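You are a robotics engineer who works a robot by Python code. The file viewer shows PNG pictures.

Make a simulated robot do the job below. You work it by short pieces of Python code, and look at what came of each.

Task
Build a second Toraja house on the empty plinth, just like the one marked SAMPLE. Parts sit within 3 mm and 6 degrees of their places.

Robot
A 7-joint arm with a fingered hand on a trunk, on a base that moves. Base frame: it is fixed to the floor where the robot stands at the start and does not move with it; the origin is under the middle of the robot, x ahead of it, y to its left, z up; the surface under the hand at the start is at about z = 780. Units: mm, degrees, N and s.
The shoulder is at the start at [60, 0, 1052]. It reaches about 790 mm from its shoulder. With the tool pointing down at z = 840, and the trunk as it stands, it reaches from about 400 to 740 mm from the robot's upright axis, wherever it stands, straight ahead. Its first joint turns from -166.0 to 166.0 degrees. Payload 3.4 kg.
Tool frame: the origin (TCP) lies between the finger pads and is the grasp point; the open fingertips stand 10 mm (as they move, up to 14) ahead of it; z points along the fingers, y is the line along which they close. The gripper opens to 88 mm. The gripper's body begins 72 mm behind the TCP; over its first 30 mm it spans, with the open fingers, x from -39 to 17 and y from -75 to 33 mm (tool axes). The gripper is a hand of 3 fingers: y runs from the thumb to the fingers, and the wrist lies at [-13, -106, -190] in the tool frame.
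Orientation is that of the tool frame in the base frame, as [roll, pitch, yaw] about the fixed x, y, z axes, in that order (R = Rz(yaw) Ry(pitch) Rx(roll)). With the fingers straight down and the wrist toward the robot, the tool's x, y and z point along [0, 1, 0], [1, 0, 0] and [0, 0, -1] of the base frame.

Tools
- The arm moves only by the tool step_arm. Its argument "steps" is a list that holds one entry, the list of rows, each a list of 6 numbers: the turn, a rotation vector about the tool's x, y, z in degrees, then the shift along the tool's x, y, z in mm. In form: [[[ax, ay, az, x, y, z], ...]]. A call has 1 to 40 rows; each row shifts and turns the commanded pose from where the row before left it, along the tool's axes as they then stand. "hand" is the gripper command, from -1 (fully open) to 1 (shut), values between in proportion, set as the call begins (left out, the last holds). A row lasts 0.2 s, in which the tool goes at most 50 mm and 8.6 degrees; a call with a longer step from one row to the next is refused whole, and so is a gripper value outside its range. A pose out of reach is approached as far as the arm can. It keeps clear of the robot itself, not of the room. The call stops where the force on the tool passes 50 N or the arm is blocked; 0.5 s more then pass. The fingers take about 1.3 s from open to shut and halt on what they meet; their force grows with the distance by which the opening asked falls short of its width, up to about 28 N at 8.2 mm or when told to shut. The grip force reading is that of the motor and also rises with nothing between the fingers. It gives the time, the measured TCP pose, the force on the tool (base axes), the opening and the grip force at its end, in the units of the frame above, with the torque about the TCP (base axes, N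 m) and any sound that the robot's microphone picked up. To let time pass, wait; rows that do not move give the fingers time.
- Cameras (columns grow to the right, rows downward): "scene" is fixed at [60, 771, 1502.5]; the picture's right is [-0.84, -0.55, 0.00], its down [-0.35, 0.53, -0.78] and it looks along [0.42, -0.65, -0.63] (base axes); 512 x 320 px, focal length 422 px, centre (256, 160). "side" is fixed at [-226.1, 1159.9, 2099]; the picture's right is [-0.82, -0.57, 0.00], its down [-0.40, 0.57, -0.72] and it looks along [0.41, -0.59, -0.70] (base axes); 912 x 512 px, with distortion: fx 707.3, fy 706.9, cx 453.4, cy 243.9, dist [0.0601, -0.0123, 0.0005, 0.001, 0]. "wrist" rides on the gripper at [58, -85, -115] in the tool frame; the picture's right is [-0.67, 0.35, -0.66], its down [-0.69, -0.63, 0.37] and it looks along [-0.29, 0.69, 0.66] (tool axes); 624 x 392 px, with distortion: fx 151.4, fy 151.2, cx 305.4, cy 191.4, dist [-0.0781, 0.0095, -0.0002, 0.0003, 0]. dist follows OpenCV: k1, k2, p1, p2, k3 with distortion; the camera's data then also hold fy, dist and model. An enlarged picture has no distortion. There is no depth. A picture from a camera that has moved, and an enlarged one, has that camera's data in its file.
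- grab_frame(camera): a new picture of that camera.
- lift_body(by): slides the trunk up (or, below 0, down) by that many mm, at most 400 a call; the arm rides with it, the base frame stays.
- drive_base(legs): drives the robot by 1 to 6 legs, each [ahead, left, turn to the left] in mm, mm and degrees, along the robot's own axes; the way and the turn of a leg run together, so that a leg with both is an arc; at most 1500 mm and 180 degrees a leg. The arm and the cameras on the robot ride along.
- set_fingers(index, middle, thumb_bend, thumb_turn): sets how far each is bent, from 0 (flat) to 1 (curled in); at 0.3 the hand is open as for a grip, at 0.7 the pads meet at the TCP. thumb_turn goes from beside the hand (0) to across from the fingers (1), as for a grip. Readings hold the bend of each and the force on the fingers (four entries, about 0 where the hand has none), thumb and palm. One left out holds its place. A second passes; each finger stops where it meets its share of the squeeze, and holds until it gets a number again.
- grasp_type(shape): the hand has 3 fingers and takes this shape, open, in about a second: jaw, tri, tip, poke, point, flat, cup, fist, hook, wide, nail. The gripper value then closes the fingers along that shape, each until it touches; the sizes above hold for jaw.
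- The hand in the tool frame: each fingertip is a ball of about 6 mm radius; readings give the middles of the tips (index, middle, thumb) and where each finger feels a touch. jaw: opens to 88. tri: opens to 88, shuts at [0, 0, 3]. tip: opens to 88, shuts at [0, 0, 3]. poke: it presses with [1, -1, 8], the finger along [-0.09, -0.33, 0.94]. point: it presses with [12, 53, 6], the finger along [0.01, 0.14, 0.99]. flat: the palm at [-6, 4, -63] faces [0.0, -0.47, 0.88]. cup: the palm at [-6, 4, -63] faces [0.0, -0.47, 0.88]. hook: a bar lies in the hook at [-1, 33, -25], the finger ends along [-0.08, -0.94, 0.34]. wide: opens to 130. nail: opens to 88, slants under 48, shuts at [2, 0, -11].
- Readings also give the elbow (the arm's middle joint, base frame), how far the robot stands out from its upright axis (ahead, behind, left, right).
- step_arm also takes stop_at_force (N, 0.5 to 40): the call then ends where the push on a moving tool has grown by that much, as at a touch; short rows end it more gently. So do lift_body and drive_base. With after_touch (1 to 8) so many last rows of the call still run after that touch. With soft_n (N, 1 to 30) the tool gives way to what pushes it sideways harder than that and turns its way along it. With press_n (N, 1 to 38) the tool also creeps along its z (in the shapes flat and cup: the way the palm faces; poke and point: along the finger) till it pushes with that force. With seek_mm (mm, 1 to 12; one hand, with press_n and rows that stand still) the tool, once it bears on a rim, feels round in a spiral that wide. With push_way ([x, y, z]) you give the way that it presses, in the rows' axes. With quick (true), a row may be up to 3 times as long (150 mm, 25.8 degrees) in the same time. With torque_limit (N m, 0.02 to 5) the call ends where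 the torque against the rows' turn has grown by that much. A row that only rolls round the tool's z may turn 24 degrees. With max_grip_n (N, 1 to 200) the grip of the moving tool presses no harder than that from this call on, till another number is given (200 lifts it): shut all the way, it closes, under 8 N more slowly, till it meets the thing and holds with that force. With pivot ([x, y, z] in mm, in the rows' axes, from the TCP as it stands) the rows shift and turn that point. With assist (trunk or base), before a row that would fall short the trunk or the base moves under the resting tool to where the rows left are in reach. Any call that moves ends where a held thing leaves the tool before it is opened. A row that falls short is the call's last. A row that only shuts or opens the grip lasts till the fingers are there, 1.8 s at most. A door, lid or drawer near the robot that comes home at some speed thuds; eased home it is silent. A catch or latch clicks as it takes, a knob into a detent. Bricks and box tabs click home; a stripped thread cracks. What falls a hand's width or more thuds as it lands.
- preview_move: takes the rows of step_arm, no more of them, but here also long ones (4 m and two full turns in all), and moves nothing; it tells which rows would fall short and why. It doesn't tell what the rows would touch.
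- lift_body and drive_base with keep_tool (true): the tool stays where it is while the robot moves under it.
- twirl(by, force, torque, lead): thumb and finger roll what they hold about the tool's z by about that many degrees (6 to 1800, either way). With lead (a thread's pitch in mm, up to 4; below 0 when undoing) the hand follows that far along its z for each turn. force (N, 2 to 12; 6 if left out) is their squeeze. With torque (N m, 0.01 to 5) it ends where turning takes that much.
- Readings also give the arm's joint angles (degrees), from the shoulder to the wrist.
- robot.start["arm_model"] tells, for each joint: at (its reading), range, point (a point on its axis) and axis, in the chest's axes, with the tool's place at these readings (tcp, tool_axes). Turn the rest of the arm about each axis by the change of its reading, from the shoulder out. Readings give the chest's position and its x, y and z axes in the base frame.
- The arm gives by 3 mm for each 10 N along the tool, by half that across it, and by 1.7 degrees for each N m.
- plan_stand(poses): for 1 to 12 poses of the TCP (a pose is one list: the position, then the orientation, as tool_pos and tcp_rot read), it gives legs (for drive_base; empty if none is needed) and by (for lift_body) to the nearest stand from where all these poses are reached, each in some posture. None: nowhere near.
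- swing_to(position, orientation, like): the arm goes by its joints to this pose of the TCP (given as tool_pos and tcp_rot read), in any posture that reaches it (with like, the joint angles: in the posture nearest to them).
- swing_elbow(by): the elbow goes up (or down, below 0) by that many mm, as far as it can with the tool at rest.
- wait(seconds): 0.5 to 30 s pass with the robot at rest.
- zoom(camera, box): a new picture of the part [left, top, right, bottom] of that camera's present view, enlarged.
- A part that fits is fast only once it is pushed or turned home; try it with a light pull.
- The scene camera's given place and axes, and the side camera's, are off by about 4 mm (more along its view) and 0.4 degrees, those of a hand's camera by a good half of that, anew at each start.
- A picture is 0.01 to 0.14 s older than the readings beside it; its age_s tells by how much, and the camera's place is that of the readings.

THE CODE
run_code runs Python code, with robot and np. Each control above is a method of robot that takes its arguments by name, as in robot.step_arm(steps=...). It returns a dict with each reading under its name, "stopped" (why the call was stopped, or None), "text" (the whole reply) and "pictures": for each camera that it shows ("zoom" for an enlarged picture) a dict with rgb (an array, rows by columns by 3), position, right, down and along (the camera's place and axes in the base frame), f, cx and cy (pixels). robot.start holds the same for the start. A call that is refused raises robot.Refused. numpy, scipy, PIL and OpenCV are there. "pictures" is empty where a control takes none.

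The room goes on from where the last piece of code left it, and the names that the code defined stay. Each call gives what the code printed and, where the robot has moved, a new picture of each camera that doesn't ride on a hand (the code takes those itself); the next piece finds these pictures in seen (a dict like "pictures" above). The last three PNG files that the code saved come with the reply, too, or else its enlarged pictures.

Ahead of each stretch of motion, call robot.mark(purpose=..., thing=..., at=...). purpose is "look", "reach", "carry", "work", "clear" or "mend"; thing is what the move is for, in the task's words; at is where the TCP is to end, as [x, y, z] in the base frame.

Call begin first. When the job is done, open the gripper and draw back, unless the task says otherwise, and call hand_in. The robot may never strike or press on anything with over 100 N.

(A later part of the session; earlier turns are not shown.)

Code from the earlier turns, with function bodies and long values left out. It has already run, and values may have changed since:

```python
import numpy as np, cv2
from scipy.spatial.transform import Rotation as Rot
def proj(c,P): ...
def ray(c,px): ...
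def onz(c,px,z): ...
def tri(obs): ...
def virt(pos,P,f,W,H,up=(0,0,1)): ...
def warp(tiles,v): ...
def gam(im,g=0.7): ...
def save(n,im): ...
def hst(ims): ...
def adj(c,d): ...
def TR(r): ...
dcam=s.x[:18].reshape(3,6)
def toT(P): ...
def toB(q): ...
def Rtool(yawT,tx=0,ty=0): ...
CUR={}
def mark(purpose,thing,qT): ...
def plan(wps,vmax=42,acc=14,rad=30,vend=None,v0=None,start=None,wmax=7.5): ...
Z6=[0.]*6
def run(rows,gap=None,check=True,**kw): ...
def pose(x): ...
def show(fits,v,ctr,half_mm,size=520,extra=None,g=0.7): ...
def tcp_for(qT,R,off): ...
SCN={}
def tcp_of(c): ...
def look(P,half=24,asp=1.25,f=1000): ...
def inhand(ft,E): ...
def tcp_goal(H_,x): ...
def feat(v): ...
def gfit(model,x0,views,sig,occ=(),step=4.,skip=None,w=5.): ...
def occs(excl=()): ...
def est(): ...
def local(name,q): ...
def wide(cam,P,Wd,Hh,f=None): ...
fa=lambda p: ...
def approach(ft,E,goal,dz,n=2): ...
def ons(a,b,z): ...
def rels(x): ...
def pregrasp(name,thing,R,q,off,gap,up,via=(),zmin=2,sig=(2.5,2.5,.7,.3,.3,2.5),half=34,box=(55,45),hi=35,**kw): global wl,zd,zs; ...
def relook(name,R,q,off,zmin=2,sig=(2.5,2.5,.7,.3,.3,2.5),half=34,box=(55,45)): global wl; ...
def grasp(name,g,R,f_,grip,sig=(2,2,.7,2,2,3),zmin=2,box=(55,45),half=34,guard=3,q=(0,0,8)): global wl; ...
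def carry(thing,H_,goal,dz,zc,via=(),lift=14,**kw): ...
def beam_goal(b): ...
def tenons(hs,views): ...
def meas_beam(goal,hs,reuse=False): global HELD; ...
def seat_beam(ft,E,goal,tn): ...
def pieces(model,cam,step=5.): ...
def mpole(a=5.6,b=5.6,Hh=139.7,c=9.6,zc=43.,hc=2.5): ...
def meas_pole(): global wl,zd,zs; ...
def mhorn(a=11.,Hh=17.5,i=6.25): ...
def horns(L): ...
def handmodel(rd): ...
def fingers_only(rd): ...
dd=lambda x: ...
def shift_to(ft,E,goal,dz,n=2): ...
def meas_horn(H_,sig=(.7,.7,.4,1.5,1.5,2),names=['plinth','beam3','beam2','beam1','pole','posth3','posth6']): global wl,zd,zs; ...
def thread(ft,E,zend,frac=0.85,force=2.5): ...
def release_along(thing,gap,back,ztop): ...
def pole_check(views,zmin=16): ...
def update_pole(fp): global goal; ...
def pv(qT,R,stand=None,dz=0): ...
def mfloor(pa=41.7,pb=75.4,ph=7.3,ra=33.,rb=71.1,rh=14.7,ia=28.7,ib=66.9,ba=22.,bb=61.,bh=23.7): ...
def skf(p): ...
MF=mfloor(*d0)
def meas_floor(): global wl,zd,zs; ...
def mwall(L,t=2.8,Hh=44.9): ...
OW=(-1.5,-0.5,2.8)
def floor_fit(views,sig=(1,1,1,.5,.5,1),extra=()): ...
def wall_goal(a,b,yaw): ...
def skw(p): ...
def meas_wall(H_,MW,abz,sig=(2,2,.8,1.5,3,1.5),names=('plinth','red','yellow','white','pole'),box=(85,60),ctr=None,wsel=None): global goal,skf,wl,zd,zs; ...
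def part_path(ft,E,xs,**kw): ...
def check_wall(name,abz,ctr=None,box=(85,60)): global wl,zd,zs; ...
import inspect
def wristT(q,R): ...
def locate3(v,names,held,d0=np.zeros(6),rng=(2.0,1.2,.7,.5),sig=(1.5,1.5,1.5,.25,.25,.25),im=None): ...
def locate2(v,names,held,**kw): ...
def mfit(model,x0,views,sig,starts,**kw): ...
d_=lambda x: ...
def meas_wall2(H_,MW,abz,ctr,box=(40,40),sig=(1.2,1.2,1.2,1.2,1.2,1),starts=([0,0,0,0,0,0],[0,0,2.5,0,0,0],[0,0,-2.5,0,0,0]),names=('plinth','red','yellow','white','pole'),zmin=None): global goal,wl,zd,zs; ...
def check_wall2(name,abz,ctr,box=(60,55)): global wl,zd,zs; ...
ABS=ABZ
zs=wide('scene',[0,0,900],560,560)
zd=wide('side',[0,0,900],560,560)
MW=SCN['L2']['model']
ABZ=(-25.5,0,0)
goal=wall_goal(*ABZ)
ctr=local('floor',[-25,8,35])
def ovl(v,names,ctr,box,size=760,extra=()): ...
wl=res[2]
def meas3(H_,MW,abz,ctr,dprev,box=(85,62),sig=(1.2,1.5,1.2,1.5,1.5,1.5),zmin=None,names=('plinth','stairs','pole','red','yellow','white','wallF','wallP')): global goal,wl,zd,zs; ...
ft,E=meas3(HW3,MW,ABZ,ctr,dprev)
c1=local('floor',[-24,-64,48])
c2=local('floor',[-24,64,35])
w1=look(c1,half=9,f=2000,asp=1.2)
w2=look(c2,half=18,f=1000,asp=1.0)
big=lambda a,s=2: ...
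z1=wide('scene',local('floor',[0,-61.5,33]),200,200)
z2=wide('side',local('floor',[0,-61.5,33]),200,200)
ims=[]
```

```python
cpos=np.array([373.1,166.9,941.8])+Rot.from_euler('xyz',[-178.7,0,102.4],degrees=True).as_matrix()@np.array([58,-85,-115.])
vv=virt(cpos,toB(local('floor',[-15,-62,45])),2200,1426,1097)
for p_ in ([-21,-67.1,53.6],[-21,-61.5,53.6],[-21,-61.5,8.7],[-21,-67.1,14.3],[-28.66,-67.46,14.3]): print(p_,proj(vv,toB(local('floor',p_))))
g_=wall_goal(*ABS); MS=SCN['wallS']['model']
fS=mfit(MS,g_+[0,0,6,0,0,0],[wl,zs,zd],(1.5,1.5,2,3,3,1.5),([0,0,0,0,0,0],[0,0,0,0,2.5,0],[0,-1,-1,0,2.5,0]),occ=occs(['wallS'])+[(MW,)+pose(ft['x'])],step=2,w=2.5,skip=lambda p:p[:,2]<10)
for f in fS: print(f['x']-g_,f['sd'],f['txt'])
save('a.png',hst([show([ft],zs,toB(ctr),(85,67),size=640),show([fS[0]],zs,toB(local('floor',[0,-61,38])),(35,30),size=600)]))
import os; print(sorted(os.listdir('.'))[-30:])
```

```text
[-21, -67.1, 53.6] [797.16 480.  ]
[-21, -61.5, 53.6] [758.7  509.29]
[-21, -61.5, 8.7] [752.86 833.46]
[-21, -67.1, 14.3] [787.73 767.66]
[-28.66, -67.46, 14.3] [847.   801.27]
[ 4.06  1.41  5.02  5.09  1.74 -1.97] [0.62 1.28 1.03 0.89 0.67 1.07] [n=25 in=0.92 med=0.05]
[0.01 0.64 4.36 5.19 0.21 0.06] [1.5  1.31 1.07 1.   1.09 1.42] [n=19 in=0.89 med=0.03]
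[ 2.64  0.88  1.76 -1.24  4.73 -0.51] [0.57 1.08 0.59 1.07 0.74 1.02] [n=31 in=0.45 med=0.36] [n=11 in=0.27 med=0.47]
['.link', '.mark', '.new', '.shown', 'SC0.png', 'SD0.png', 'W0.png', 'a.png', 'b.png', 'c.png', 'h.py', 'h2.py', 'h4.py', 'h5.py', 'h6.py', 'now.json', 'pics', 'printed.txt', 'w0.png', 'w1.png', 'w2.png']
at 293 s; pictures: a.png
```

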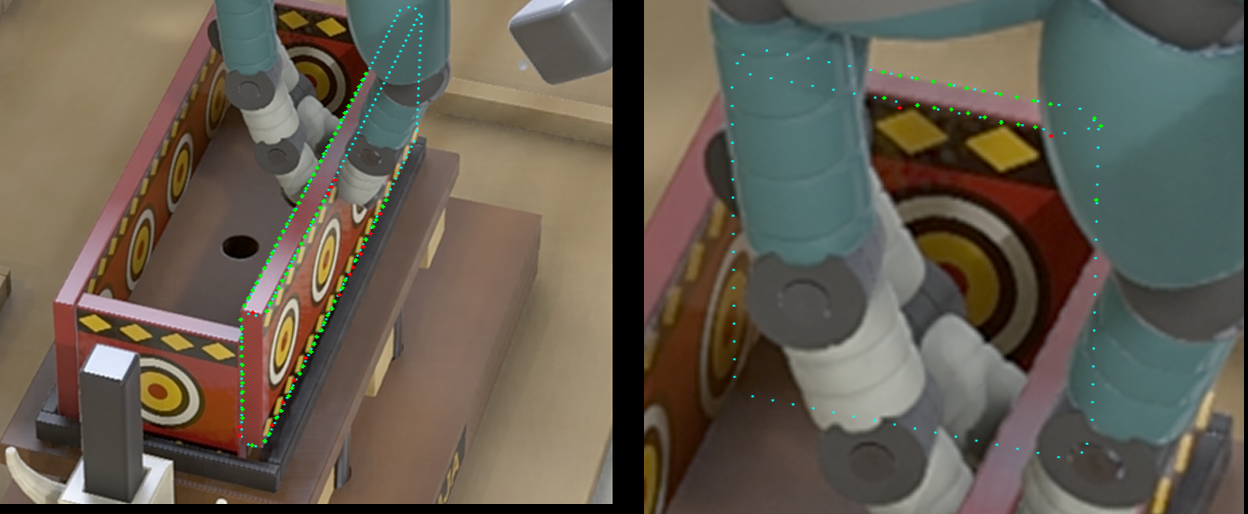

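```python
print(len(os.listdir('pics')),sorted(os.listdir('pics'))[-12:])
held=(MW,)+pose(ft['x'])
f=gfit(MF,SCN['floor']['x'],[wl,zs,zd],sig=(1,1,1,1,1,1),occ=occs(['floor'])+[held],skip=skf,step=4,w=2.5); print('floor',f['x'],f['sd'],f['txt'])
fF=gfit(SCN['wallF']['model'],SCN['wallF']['x'],[wl,zs,zd],sig=(1,1,1,1,3,1),occ=occs(['wallF'])+[held],step=4,w=3,skip=lambda p:p[:,2]<17); print('far',fF['x'],fF['txt'])
def dots(v,P,ctr,half,size,col=(0,255,255)):
    c=np.ravel(proj(v,toB(ctr))); k=np.linalg.norm(np.ravel(proj(v,toB(ctr)+v['right']))-c); h=half*k; s=size/(2*h)
    M=np.array([[s,0,size/2-s*c[0]],[0,s,size/2-s*c[1]]]); im=cv2.warpAffine(gam(v['rgb']),M,(size,size),flags=cv2.INTER_CUBIC)
    for p_ in P:
        q=M@np.r_[np.ravel(proj(v,toB(p_))),1]; cv2.circle(im,(int(round(q[0])),int(round(q[1]))),2,col,-1)
    return im
P=[local('floor',[a,b_,53.6]) for a in np.linspace(-21.5,21.5,11) for b_ in (-61.5,-67.1)]+[local('floor',[a,-61.17,23.65]) for a in np.linspace(-22.3,22.3,11)]+[local('floor',[a,b_,53.6]) for a in (22.7,28.3) for b_ in np.linspace(-67,-30,8)]+[local('floor',[-28.66,b_,14.3]) for b_ in np.linspace(-67.46,-30,8)]
c3=local('floor',[0,-60,35]); w1=look(local('floor',[-20,-64,45]),half=11,f=2000,asp=1.0); w1=adj(w1,wl['d'])
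save('a.png',hst([dots(zs,P,c3,42,520),dots(zd,P,c3,42,520),dots(w1,P,local('floor',[-20,-64,45]),32,520)]))
```

```text
4786 ['994_zoom.json', '994_zoom.png', '995_zoom.json', '995_zoom.png', '996_zoom.json', '996_zoom.png', '997_zoom.json', '997_zoom.png', '998_zoom.json', '998_zoom.png', '999_zoom.json', '999_zoom.png']
floor [ -0.76   0.63 874.43   0.21   0.54  -0.39] [0.03 0.03 0.06 0.05 0.07 0.03] [n=135 in=0.76 med=0.10] [n=150 in=0.71 med=0.10] [n=153 in=0.57 med=0.23]
far [ 26.05  -0.06 882.32   0.07  -1.4    0.03] [n=36 in=0.92 med=0.08] [n=60 in=0.68 med=0.12] [n=57 in=0.68 med=0.14]
at 293 s; pictures: a.png
```

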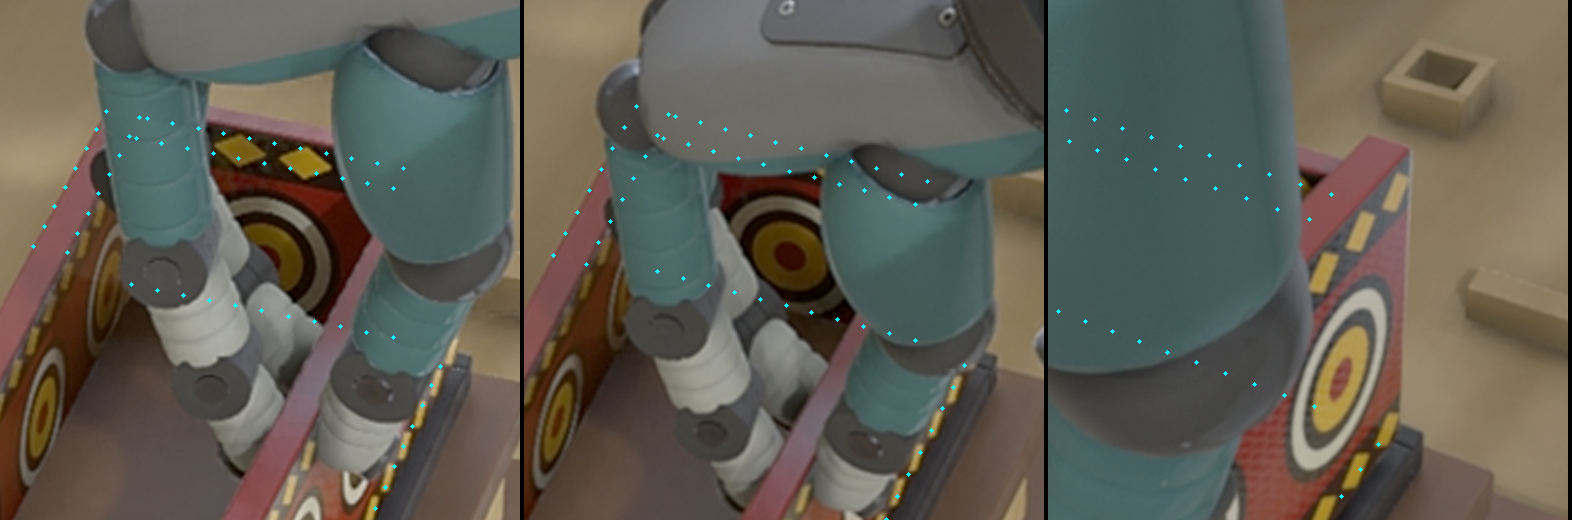

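```python
import json,glob
r=robot.wait(seconds=1.0); CUR=dict(CUR,**{k:v for k,v in r.items() if k!='pictures'}); print(r['text'][:420])
fl=sorted(glob.glob('pics/*.json'),key=lambda s:int(os.path.basename(s).split('_')[0])); print(fl[-3:]); print(open(fl[-1]).read()[:600])
print([os.path.basename(s) for s in fl if 'zoom' not in s][-24:])
```

```text
t: 294.2
tool_pos: [383.3, 168.5, 933.0]
tcp_rot: [-179.7, 1.8, 89.7]
force: [0.3, 1.4, 0.3]
mean force: [-0.1, 0.01, -0.51]
ft_torque: [-0.03, 0.02, 0.02]
finger_gap: 0.1
finger_force: 14.4
shape: jaw
bend: [0.7, 0.69, 0.7, 1.0]
finger forces: [11.1, 5.5, 0.0, 0.0, 16.7, 0.1]
fingertips: [[8.5, 4.1, 3.0], [-8.4, 7.8, 3.4], [2.4, -7.6, 3.0]]
touch: [[9.0, 1.7, 2.5], [-8.7, 3.7, 2.8], [1.7, -3.7, 2.6]]
joint angles: [
['pics/2588_wrist.json', 'pics/2589_zoom.json', 'pics/2590_zoom.json']
{"position": [298.5, 230.1, 1045.7], "right": [0.3502, -0.6494, 0.675], "down": [-0.6334, -0.6951, -0.34], "along": [0.69, -0.3085, -0.6547], "f": 843.6, "cx": 158.0, "cy": -126.7, "age_s": 0.055}
['2323_side.json', '2326_wrist.json', '2356_scene.json', '2356_side.json', '2361_wrist.json', '2392_scene.json', '2392_side.json', '2397_wrist.json', '2423_scene.json', '2423_side.json', '2426_wrist.json', '2461_side.json', '2461_scene.json', '2462_wrist.json', '2471_wrist.json', '2502_scene.json', '2502_side.json', '2503_wrist.json', '2534_wrist.json', '2569_side.json', '2569_scene.json', '2570_wrist.json', '2573_wrist.json', '2588_wrist.json']
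at 294 s; pictures: scene, side
```

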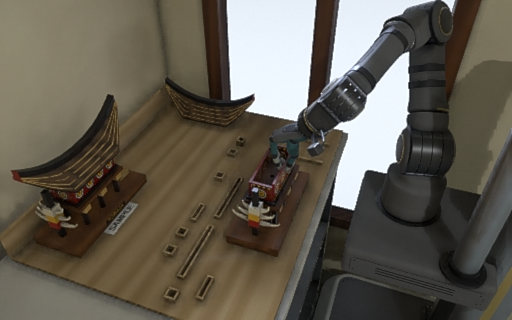

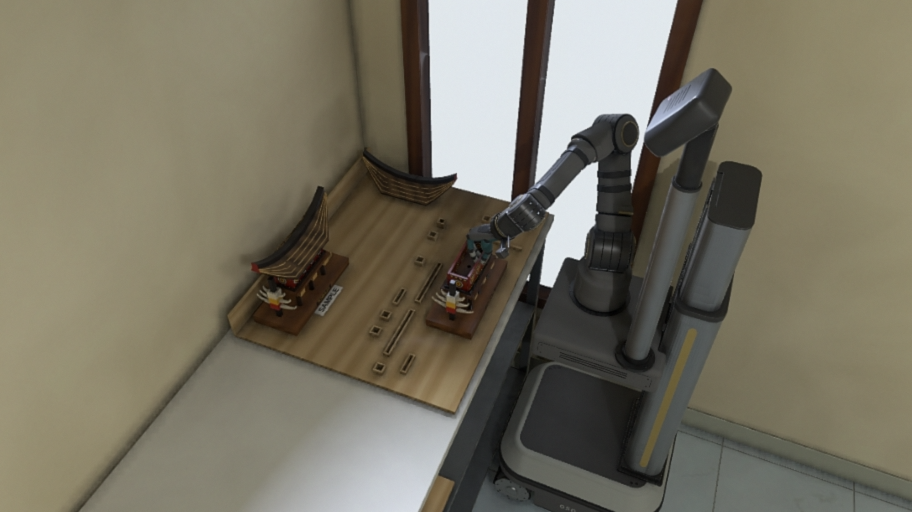

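```python
from PIL import Image
def old(cam,lo,hi,P,W_=260,H_=260):
    c=robot.start['pictures'][cam]; T=[]
    for s in fl:
        i=int(os.path.basename(s).split('_')[0])
        if lo<=i<=hi and 'zoom' in s:
            j=json.load(open(s))
            if np.linalg.norm(np.array(j['position'])-c['position'])<1:
                j={k:(np.array(v) if isinstance(v,list) else v) for k,v in j.items()}; j['rgb']=np.array(Image.open(s[:-4]+'png').convert('RGB')); T.append(j)
    v=virt(c['position'],toB(P),6*c['f'],W_,H_); return adj(warp(T,v),dcam[0 if cam=='scene' else 1])
rowsI=[]
for cam in ('scene','side'):
    ims=[]
    for lo,hi in ((2326,2355),(2361,2391),(2426,2460),(2471,2501)):
        try: ims.append(dots(old(cam,lo,hi,c3),P,c3,40,380))
        except Exception as e: print(cam,lo,e); ims.append(np.zeros((380,380,3),np.uint8))
    rowsI.append(hst(ims))
save('a.png',np.vstack(rowsI))
```

```text
at 294 s; pictures: a.png
```

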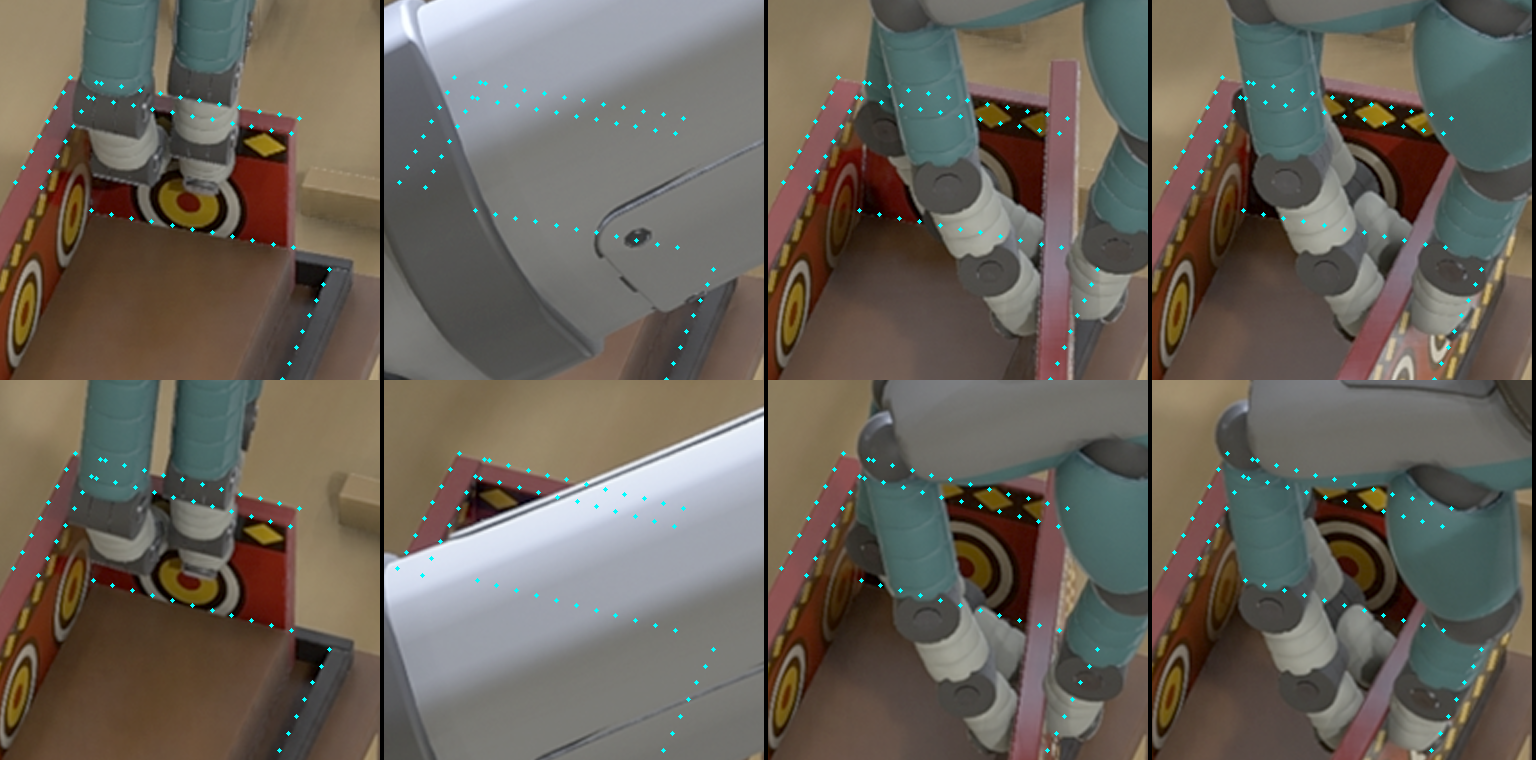

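```python
mark('carry','long wall',tcp_goal(inhand(ft,E),goal)[0]); dprev=wl['d'].copy()
xs=[goal+np.r_[v,0,0,0] for v in ([-0.3,0.2,11.4],[0.7,0.1,10.8],[0.7,0.1,8.4],[0.6,0.1,5.8],[0.3,0.1,3.4],[0.2,0.1,1.8],[0.2,0.1,0.6])]
HW4=part_path(ft,E,xs,stop_at_force=3.0)
ft,E=meas3(HW4,MW,ABZ,ctr,dprev,zmin=9)
```

```text
t=296.6 T=[-25.65  -0.32 921.6 ] yaw=-11.7 rot=[-179.8, 1.8, 91.0] F=[0.3, -0.6, 1.8] gap=0.4 ff=[11.3, 5.7, 0.0, 0.1, 17.0, 0.0] q=[76.8, 39.8, 133.3, 136.5, -66.8, 75.8, 92.7] stop=None
part z above goal ~ 0.1
169 221 [-0.49 -0.56  0.4  -0.07  0.05  0.56]
168 221 [-0.48 -0.56  0.4  -0.07  0.05  0.57]
171 220 [-0.48 -0.58  0.45 -0.08  0.06  0.58]
163 216 [-0.47 -0.26  0.3  -0.14  0.03  0.51]
170 220 [-0.49 -0.58  0.42 -0.07  0.05  0.57]
pred [-0.38 -0.17  0.43  0.25 -0.01  0.33]
127 [ 1.45  0.03 -0.4  -1.56 -0.85 -1.04] [0.18 0.27 0.27 0.3  0.23 0.11] [n=39 in=0.95 med=0.15] [n=62 in=0.74 med=0.18] [n=56 in=0.79 med=0.19]
110 [ 4.06 -0.34 -0.91 -0.73 -4.   -0.79] [0.61 1.5  0.28 0.41 0.77 0.13] [n=35 in=1.00 med=0.07] [n=47 in=0.87 med=0.13] [n=41 in=0.83 med=0.13]
110 [ 4.04 -1.34 -0.91 -0.71 -3.99 -0.77] [0.61 1.5  0.28 0.41 0.77 0.13] [n=35 in=1.00 med=0.07] [n=46 in=0.89 med=0.14] [n=41 in=0.83 med=0.13]
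at 297 s; pictures: scene, side, a.png
```

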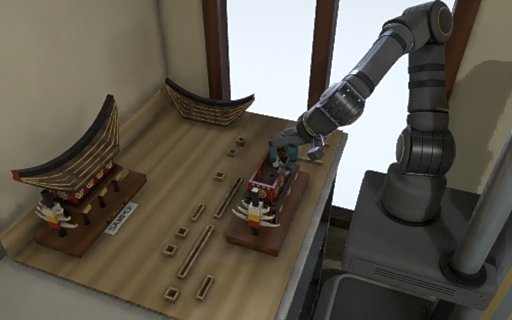

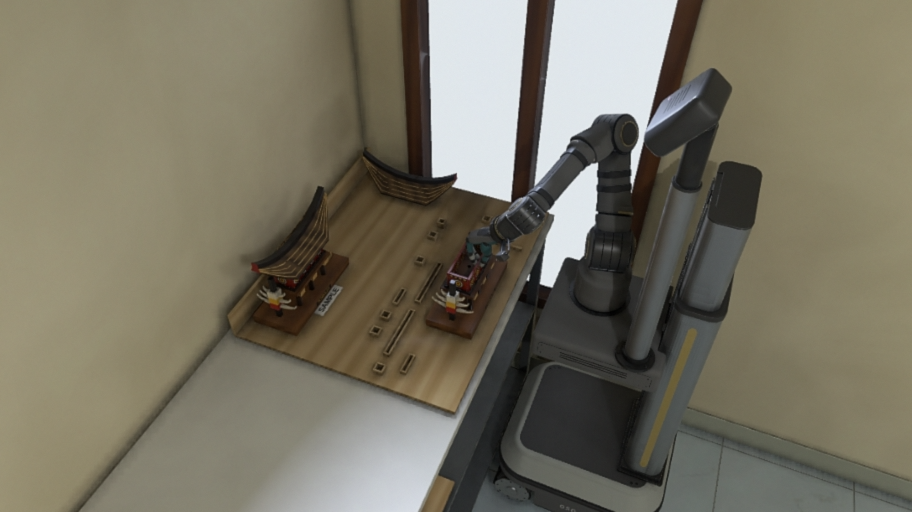

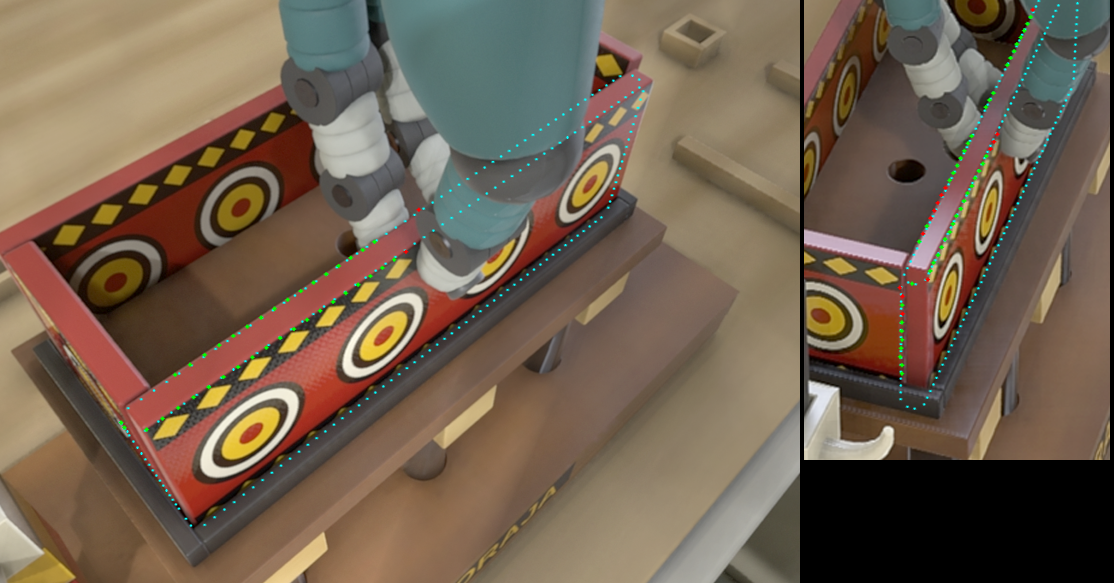

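```python
w1=adj(look(local('floor',[-20,-64,38]),half=13,f=1700,asp=1.0),wl['d'])
P2=P+[local('floor',[a,b_,53.6]) for a in (-22.7,-28.3) for b_ in np.linspace(-67,-30,8)]
save('a.png',hst([dots(zs,P2,c3,42,500),dots(zd,P2,c3,42,500),dots(w1,P2,local('floor',[-20,-64,38]),36,600)]))
```

```text
at 297 s; pictures: a.png
```

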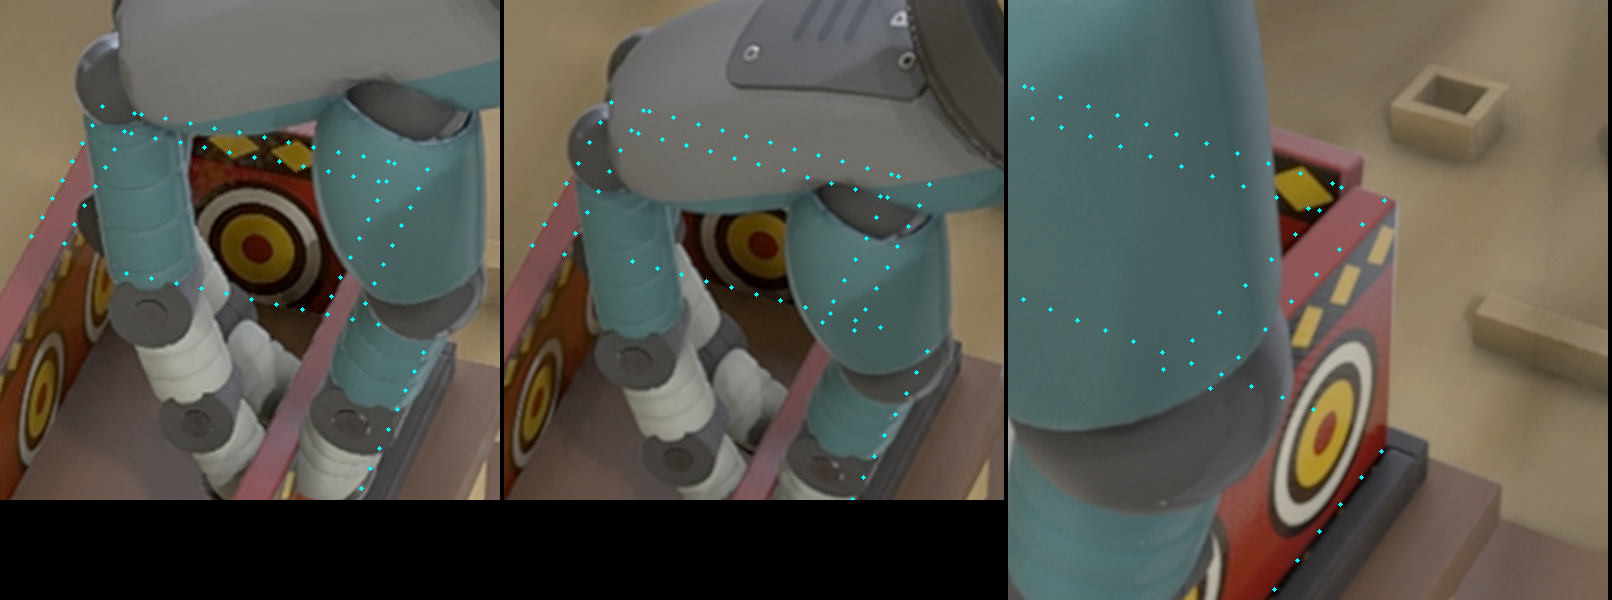

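```python
E=est(); p=toT(E[0]); mark('clear','long wall',p+[0,0,30])
r=run([Z6]+plan([(p+[0,0,30],E[1])],start=E,vend=20),gap=16)
SCN['wallN']=dict(x=wall_goal(-25.5,0,0)+[0,0,1.5,0,0,0],model=MW)
R=Rtool(90); g_=wall_goal(*ABS); g=tcp_for(g_[:3]+[-1.5,-0.7,6+36.5],R,OW); mark('mend','short wall',g); p=toT(est()[0])
r=run(plan([(p+[0,0,14],None),(g+[0,0,42],R),(g+[0,0,24],R)],start=est(),rad=14),gap=22)
c4=local('floor',[0,-64,30]); w=look(c4,half=24,f=1300,asp=1.25); zs=wide('scene',[0,0,900],560,560); zd=wide('side',[0,0,900],560,560)
save('a.png',hst([gam(w['rgb'])[::1,::1]])); save('b.png',hst([dots(zs,P2,c3,42,520),dots(zd,P2,c3,42,520)]))
```

```text
t=298.6 T=[-27.18  -1.21 951.6 ] yaw=-11.7 rot=[-179.8, 1.9, 91.0] F=[-0.2, -0.5, -0.6] gap=15.1 ff=[0.0, 0.0, 0.1, 0.0, 0.1, 0.1] q=[76.7, 41.2, 136.4, 132.4, -64.6, 80.5, 89.3] stop=None
t=302.5 T=[ -1.37 -65.21 950.  ] yaw=90.1 rot=[-179.9, -0.2, -167.3] F=[-0.1, -0.1, -0.1] gap=19.7 ff=[0.0, 0.1, 0.1, 0.0, 0.1, 0.1] q=[64.2, 91.3, 126.9, 114.7, -53.5, 92.2, -28.6] stop=None
at 302 s; pictures: scene, side, a.png, b.png
```

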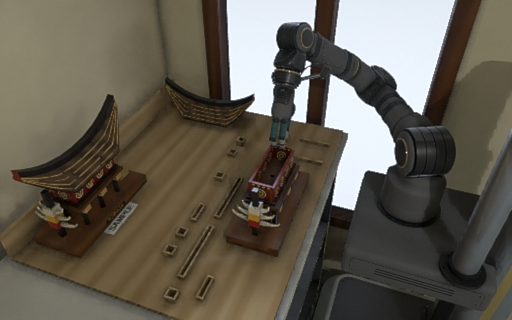

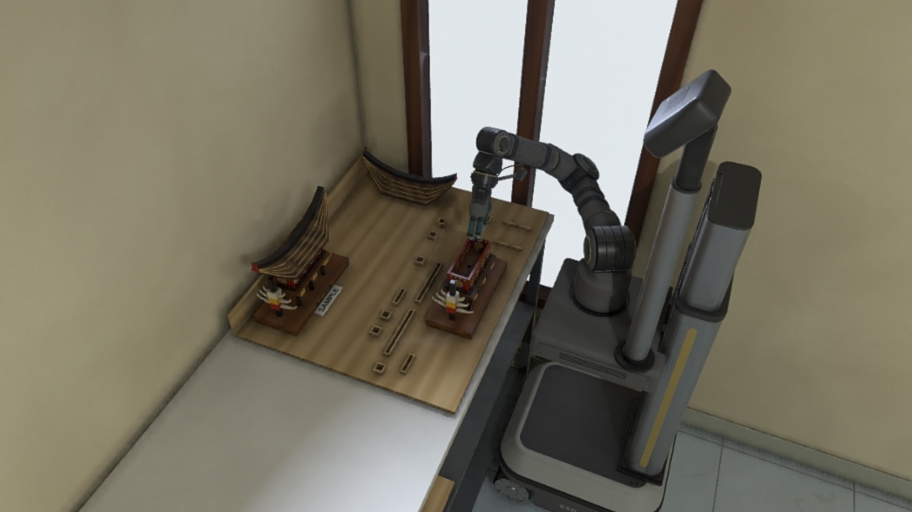

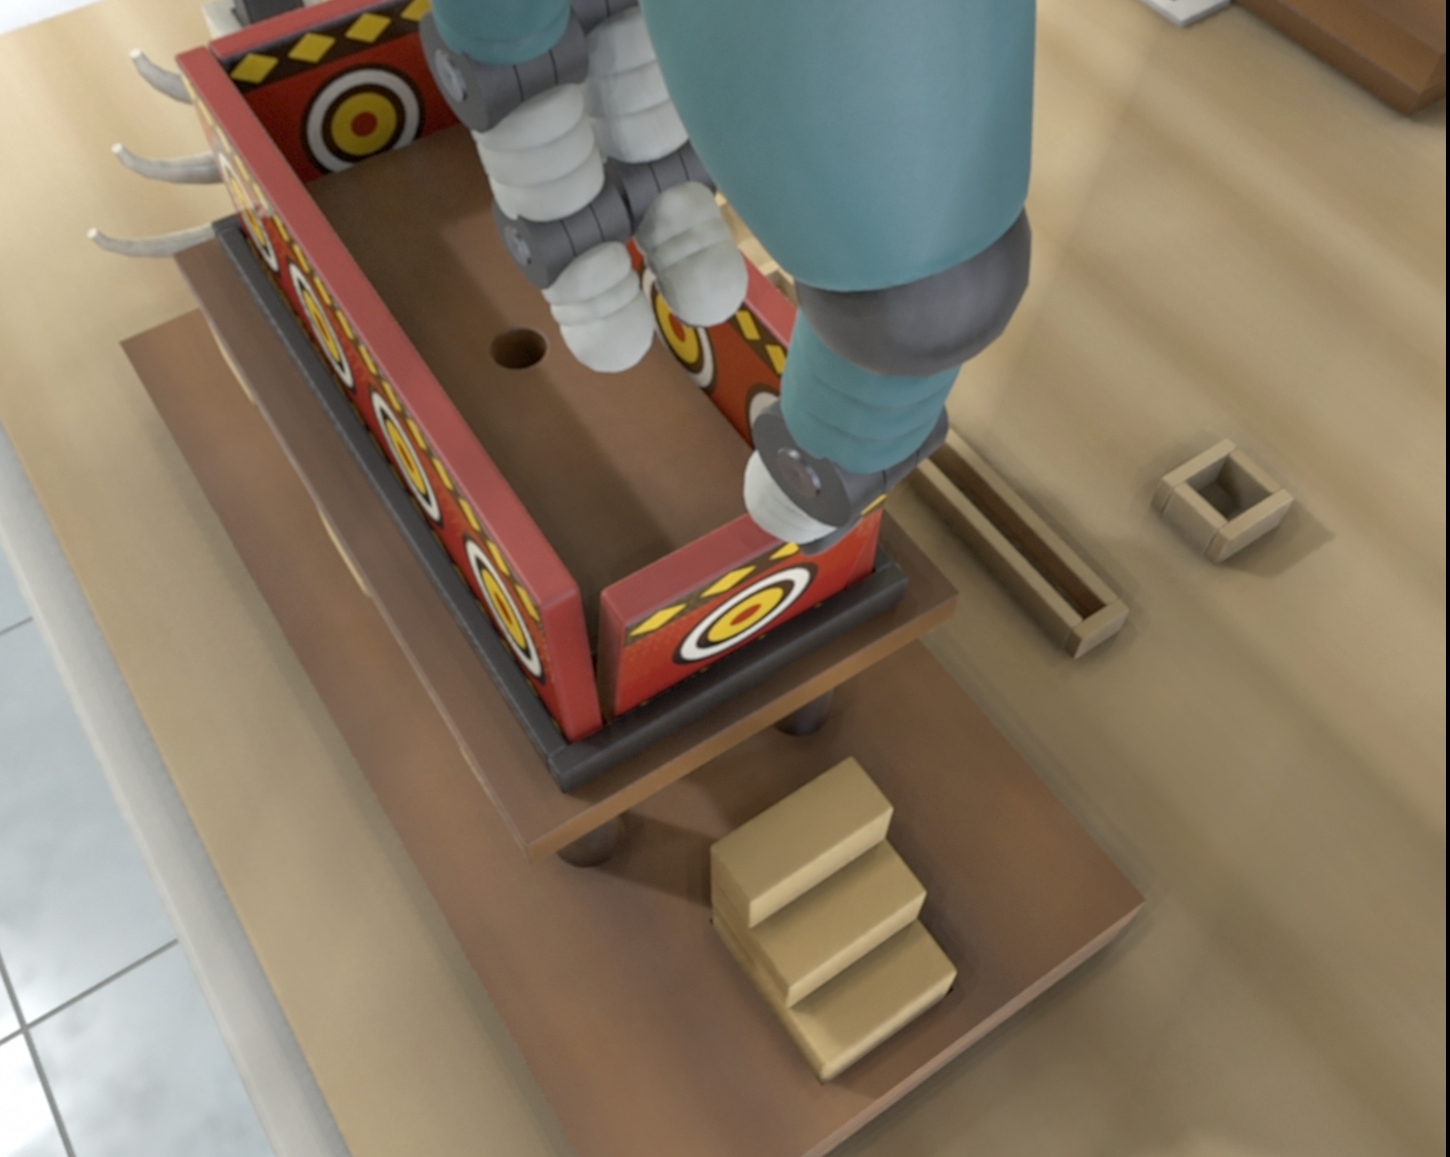

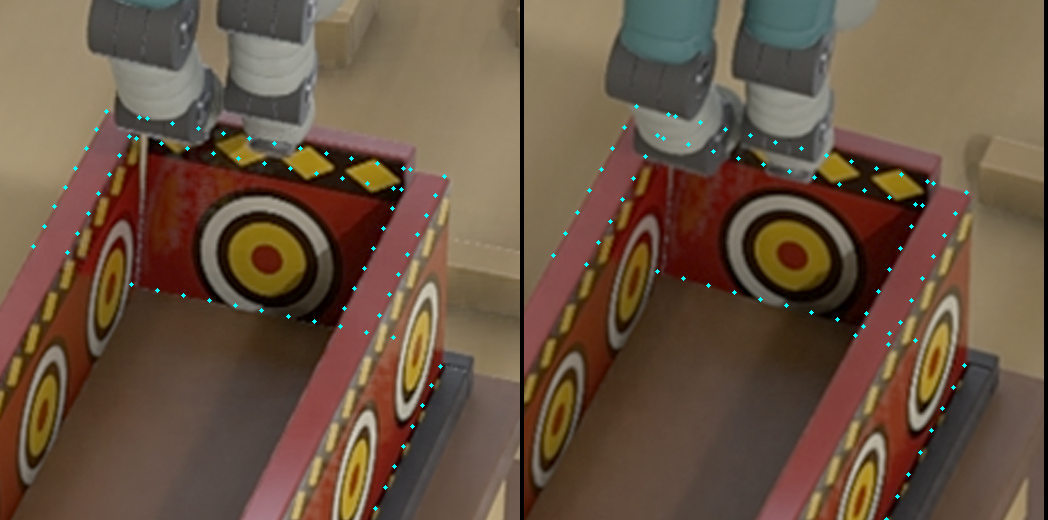

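```python
print('elbow',toT(np.array(CUR['elbow'])),CUR['stands out'])
w=look(c4,half=34,f=1000,asp=1.3); none=([],np.zeros(3),np.eye(3)); im=feat(w); res=[]
for d0 in [np.zeros(6),[1,1,0,0,0,0],[-1,1,0,0,0,0],[1,-1,0,0,0,0],[-1,-1,0,0,0,0]]:
    c=locate3(w,['plinth','stairs','wallF','wallP','wallN'],none,np.array(d0,float),rng=(2,1.0,.7,.5),sig=(1.2,1.2,1.2,.2,.2,.2),im=im); res.append(c); print(c['score'],c['n'],c['d'])
res.sort(key=lambda c:-c['score']); wl=res[0]; E=tcp_of(wl)
fS=mfit(MS,g_+[0,0,1.5,0,0,0],[wl,zs,zd],(1.5,2,1.5,4,2,2),([0,0,0,7,0,0],[0,1,0,9,0,0],[0,1,0,7,0,-2],[0,0,1,5,0,0]),occ=occs(['wallS']),step=2.5,w=2.5,skip=lambda p:p[:,2]<7)
for f in fS: print(f['score'],f['x']-g_,f['sd'],f['txt'])
fN=gfit(MW,SCN['wallN']['x'],[wl,zs,zd],sig=(1,1,1,1,3,1),occ=occs(['wallN']),step=4,w=2.5,skip=lambda p:p[:,2]<8); print('near',fN['x']-wall_goal(-25.5,0,0),fN['txt'])
fF=gfit(MW,SCN['wallF']['x'],[wl,zs,zd],sig=(1,1,1,1,3,1),occ=occs(['wallF']),step=4,w=2.5,skip=lambda p:p[:,2]<17); print('far',fF['x']-wall_goal(25.5,0,0),fF['txt'])
save('a.png',hst([show([fS[0],fN],wl,toB(c4),(45,42),size=800),show([fS[0],fN,fF],zs,toB(c3),(42,42),size=600)]))
```

```text
elbow [-162.7  -359.43  957.7 ] [418.0, 275.0, 263.0, 297.0]
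199 276 [ 0.28  0.59 -0.13 -0.22  0.11  0.27]
207 270 [ 0.54  0.61 -0.14 -0.22  0.18  0.26]
202 280 [ 0.21  0.69 -0.02 -0.26  0.1   0.28]
204 273 [ 0.49  0.56 -0.16 -0.21  0.16  0.27]
201 276 [ 0.26  0.59 -0.13 -0.22  0.11  0.27]
51 [ 0.15 -0.46  1.34  9.33  0.02  0.68] [0.14 0.21 0.09 0.36 0.24 0.34] [n=31 in=0.71 med=0.14] [n=22 in=0.77 med=0.13] [n=18 in=0.67 med=0.14]
50 [ 0.16 -0.41  1.34  9.41  0.01  0.64] [0.14 0.21 0.09 0.36 0.24 0.34] [n=31 in=0.68 med=0.14] [n=22 in=0.77 med=0.13] [n=18 in=0.67 med=0.14]
39 [ 1.35 -0.5   0.44  1.45 -1.96 -2.01] [0.18 0.26 0.09 0.39 0.36 0.38] [n=19 in=0.84 med=0.06] [n=29 in=0.48 med=0.33] [n=18 in=0.50 med=0.31]
36 [ 0.56 -1.5   1.68  1.01 -2.31 -1.99] [0.13 0.26 0.08 0.41 0.3  0.44] [n=15 in=0.80 med=0.04] [n=23 in=0.65 med=0.18] [n=16 in=0.56 med=0.19]
near [ 0.55 -1.29  1.18 -0.4  -0.33 -0.86] [n=83 in=0.80 med=0.12] [n=73 in=0.63 med=0.20] [n=75 in=0.65 med=0.15]
far [ 0.52 -0.35  3.03 -0.76 -1.47 -0.55] [n=1 in=1.00 med=0.07] [n=71 in=0.56 med=0.13] [n=66 in=0.80 med=0.20]
at 302 s; pictures: a.png
```

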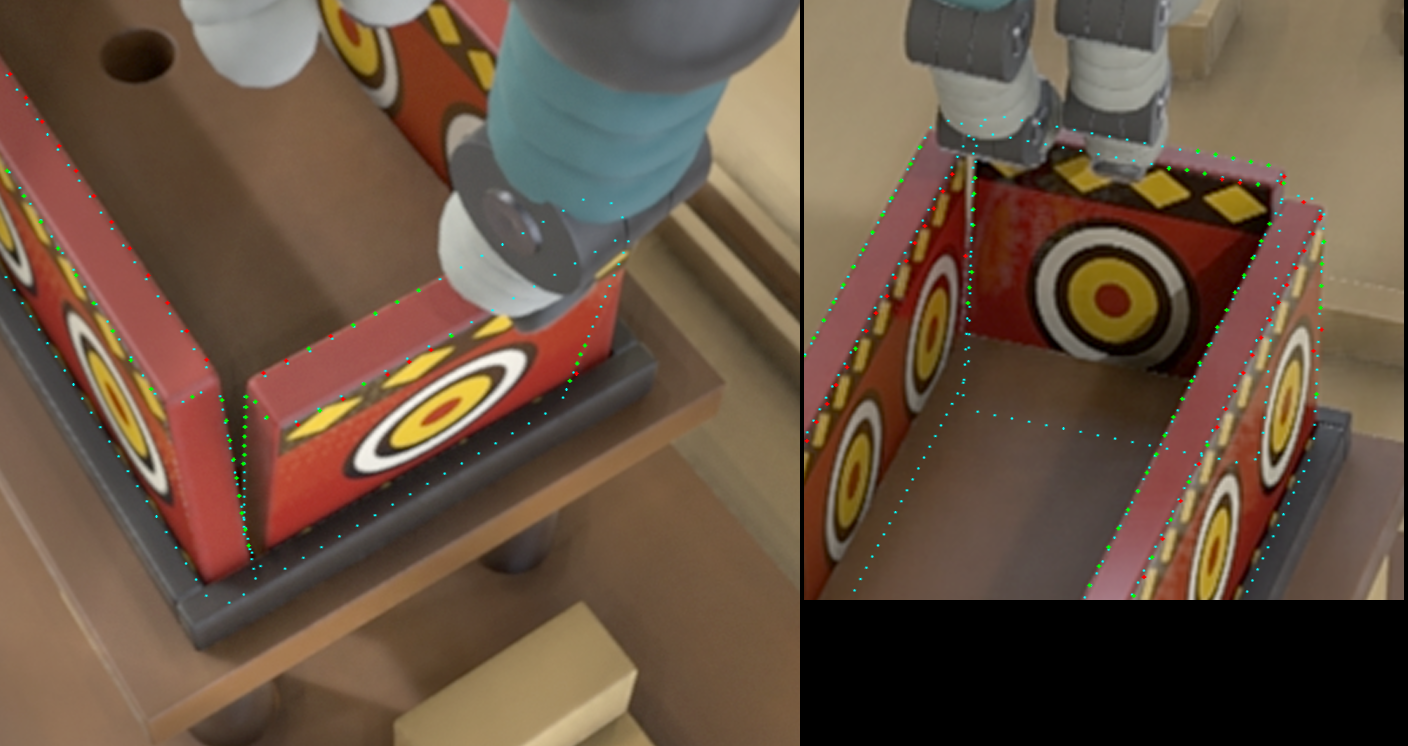

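```python
print(CUR['text'])
el=toT(np.array(CUR['elbow'])); e1=wide('scene',el,760,640,f=1500); e2=wide('side',el,760,640,f=2400)
save('a.png',hst([gam(e1['rgb']),gam(e2['rgb'])]))
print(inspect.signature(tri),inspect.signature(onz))
```

```text
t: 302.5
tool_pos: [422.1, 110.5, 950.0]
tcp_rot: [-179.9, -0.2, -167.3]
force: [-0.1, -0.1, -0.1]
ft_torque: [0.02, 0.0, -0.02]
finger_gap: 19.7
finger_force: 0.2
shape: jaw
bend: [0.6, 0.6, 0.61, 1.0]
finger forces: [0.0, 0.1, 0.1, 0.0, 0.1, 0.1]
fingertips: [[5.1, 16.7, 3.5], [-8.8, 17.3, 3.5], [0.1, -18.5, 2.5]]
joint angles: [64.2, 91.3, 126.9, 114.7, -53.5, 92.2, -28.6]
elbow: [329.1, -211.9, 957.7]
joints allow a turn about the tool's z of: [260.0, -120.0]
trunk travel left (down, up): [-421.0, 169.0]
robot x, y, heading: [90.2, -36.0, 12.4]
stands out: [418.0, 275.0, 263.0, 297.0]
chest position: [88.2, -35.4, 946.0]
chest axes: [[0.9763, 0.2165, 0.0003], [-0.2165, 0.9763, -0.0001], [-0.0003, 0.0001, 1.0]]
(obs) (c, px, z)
at 302 s; pictures: a.png
```

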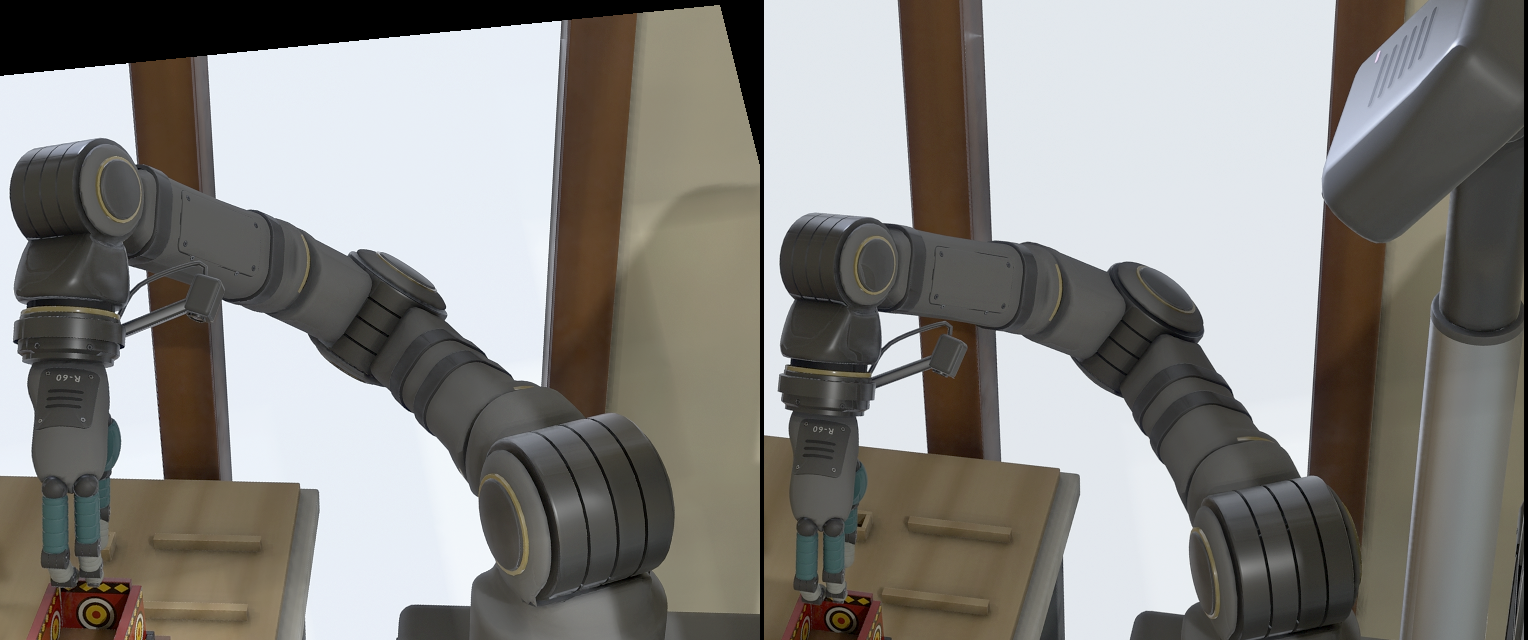

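```python
sd_=robot.grab_frame(camera='side')['pictures']['side']; sdc=adj(sd_,dcam[1])
z=robot.zoom(camera='side',box=[660,340,912,482])['pictures']['zoom']; zc_=adj(z,dcam[1]); print(z['rgb'].shape)
z2=robot.zoom(camera='side',box=[490,230,642,316])['pictures']['zoom']
save('a.png',gam(z['rgb'])); save('b.png',gam(z2['rgb']))
def planx(v1,p1,v2,p2):
    d1=np.ravel(ray(v1,np.array([p1],float)))[:2]; d2=np.ravel(ray(v2,np.array([p2],float)))[:2]; s=np.linalg.solve(np.c_[d1,-d2],(v2['position']-v1['position'])[:2]); return toT(np.r_[v1['position'][:2]+s[0]*d1,0])
print('frame left edge',planx(e1,(552,250),e2,(1320-764,260)),'frame right edge',planx(e1,(620,250),e2,(1382-764,290)))
print('mullion left',planx(e1,(159,420),e2,(924-764,400)),'mullion right',planx(e1,(228,420),e2,(997-764,400)))
```

```text
(514, 912, 3)
frame left edge [-297.76 -421.54    0.  ] frame right edge [-348.57 -399.85    0.  ]
mullion left [  24.87 -404.63    0.  ] mullion right [ -24.35 -460.19    0.  ]
at 302 s; pictures: a.png, b.png
```

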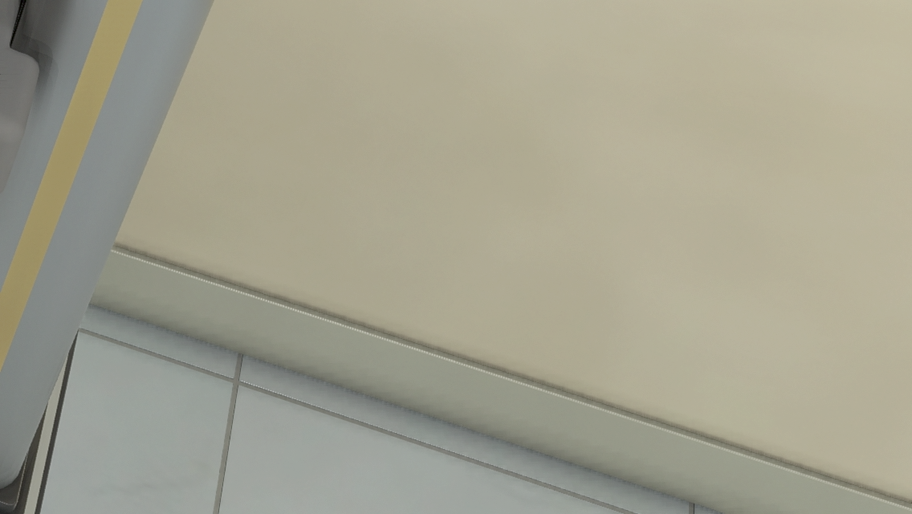

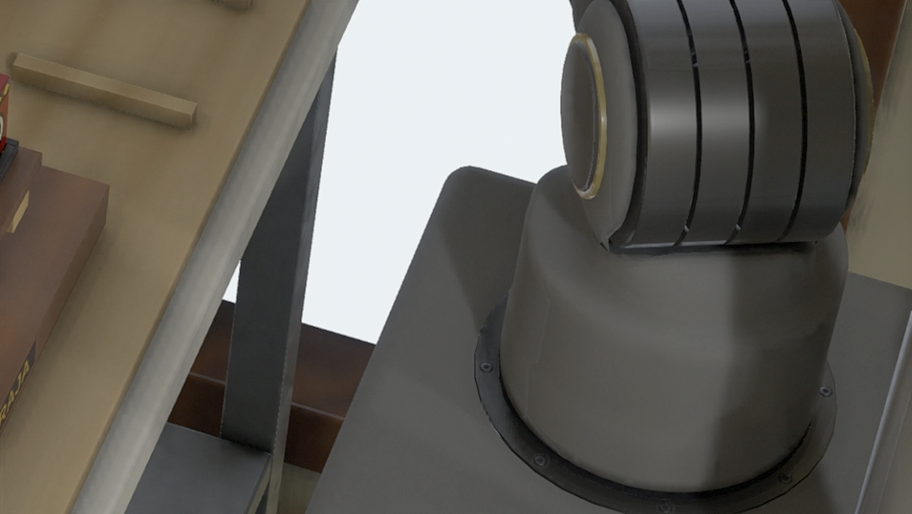

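```python
mark('mend','short wall',toT(TR(CUR)[0]))
r=robot.swing_elbow(by=260); CUR=dict(CUR,**{k:v for k,v in r.items() if k!='pictures'}); print(r['text']); print(toT(np.array(r['elbow'])),toT(np.array(r['tool_pos'])))
```

```text
t: 304.7
tool_pos: [422.0, 111.8, 950.2]
tcp_rot: [-179.9, -0.1, -167.4]
force: [0.1, 0.6, -0.4]
ft_torque: [0.01, 0.01, 0.02]
finger_gap: 19.7
finger_force: 0.1
shape: jaw
bend: [0.6, 0.6, 0.61, 1.0]
finger forces: [0.1, 0.0, 0.1, 0.0, 0.1, 0.0]
fingertips: [[5.1, 16.7, 3.5], [-8.8, 17.3, 3.5], [0.1, -18.5, 2.5]]
joint angles: [114.6, 15.3, 116.1, 115.2, 24.4, 72.0, -95.6]
elbow: [168.6, -81.9, 1203.9]
trunk travel left (down, up): [-421.0, 169.0]
robot x, y, heading: [90.2, -36.0, 12.4]
stands out: [408.0, 275.0, 263.0, 270.0]
chest position: [87.9, -34.1, 947.5]
chest axes: [[0.9763, 0.2165, 0.0005], [-0.2165, 0.9763, -0.0005], [-0.0006, 0.0003, 1.0]]
[-290.84 -197.44 1203.9 ] [ -1.18 -63.92 950.2 ]
at 305 s; pictures: scene, side
```

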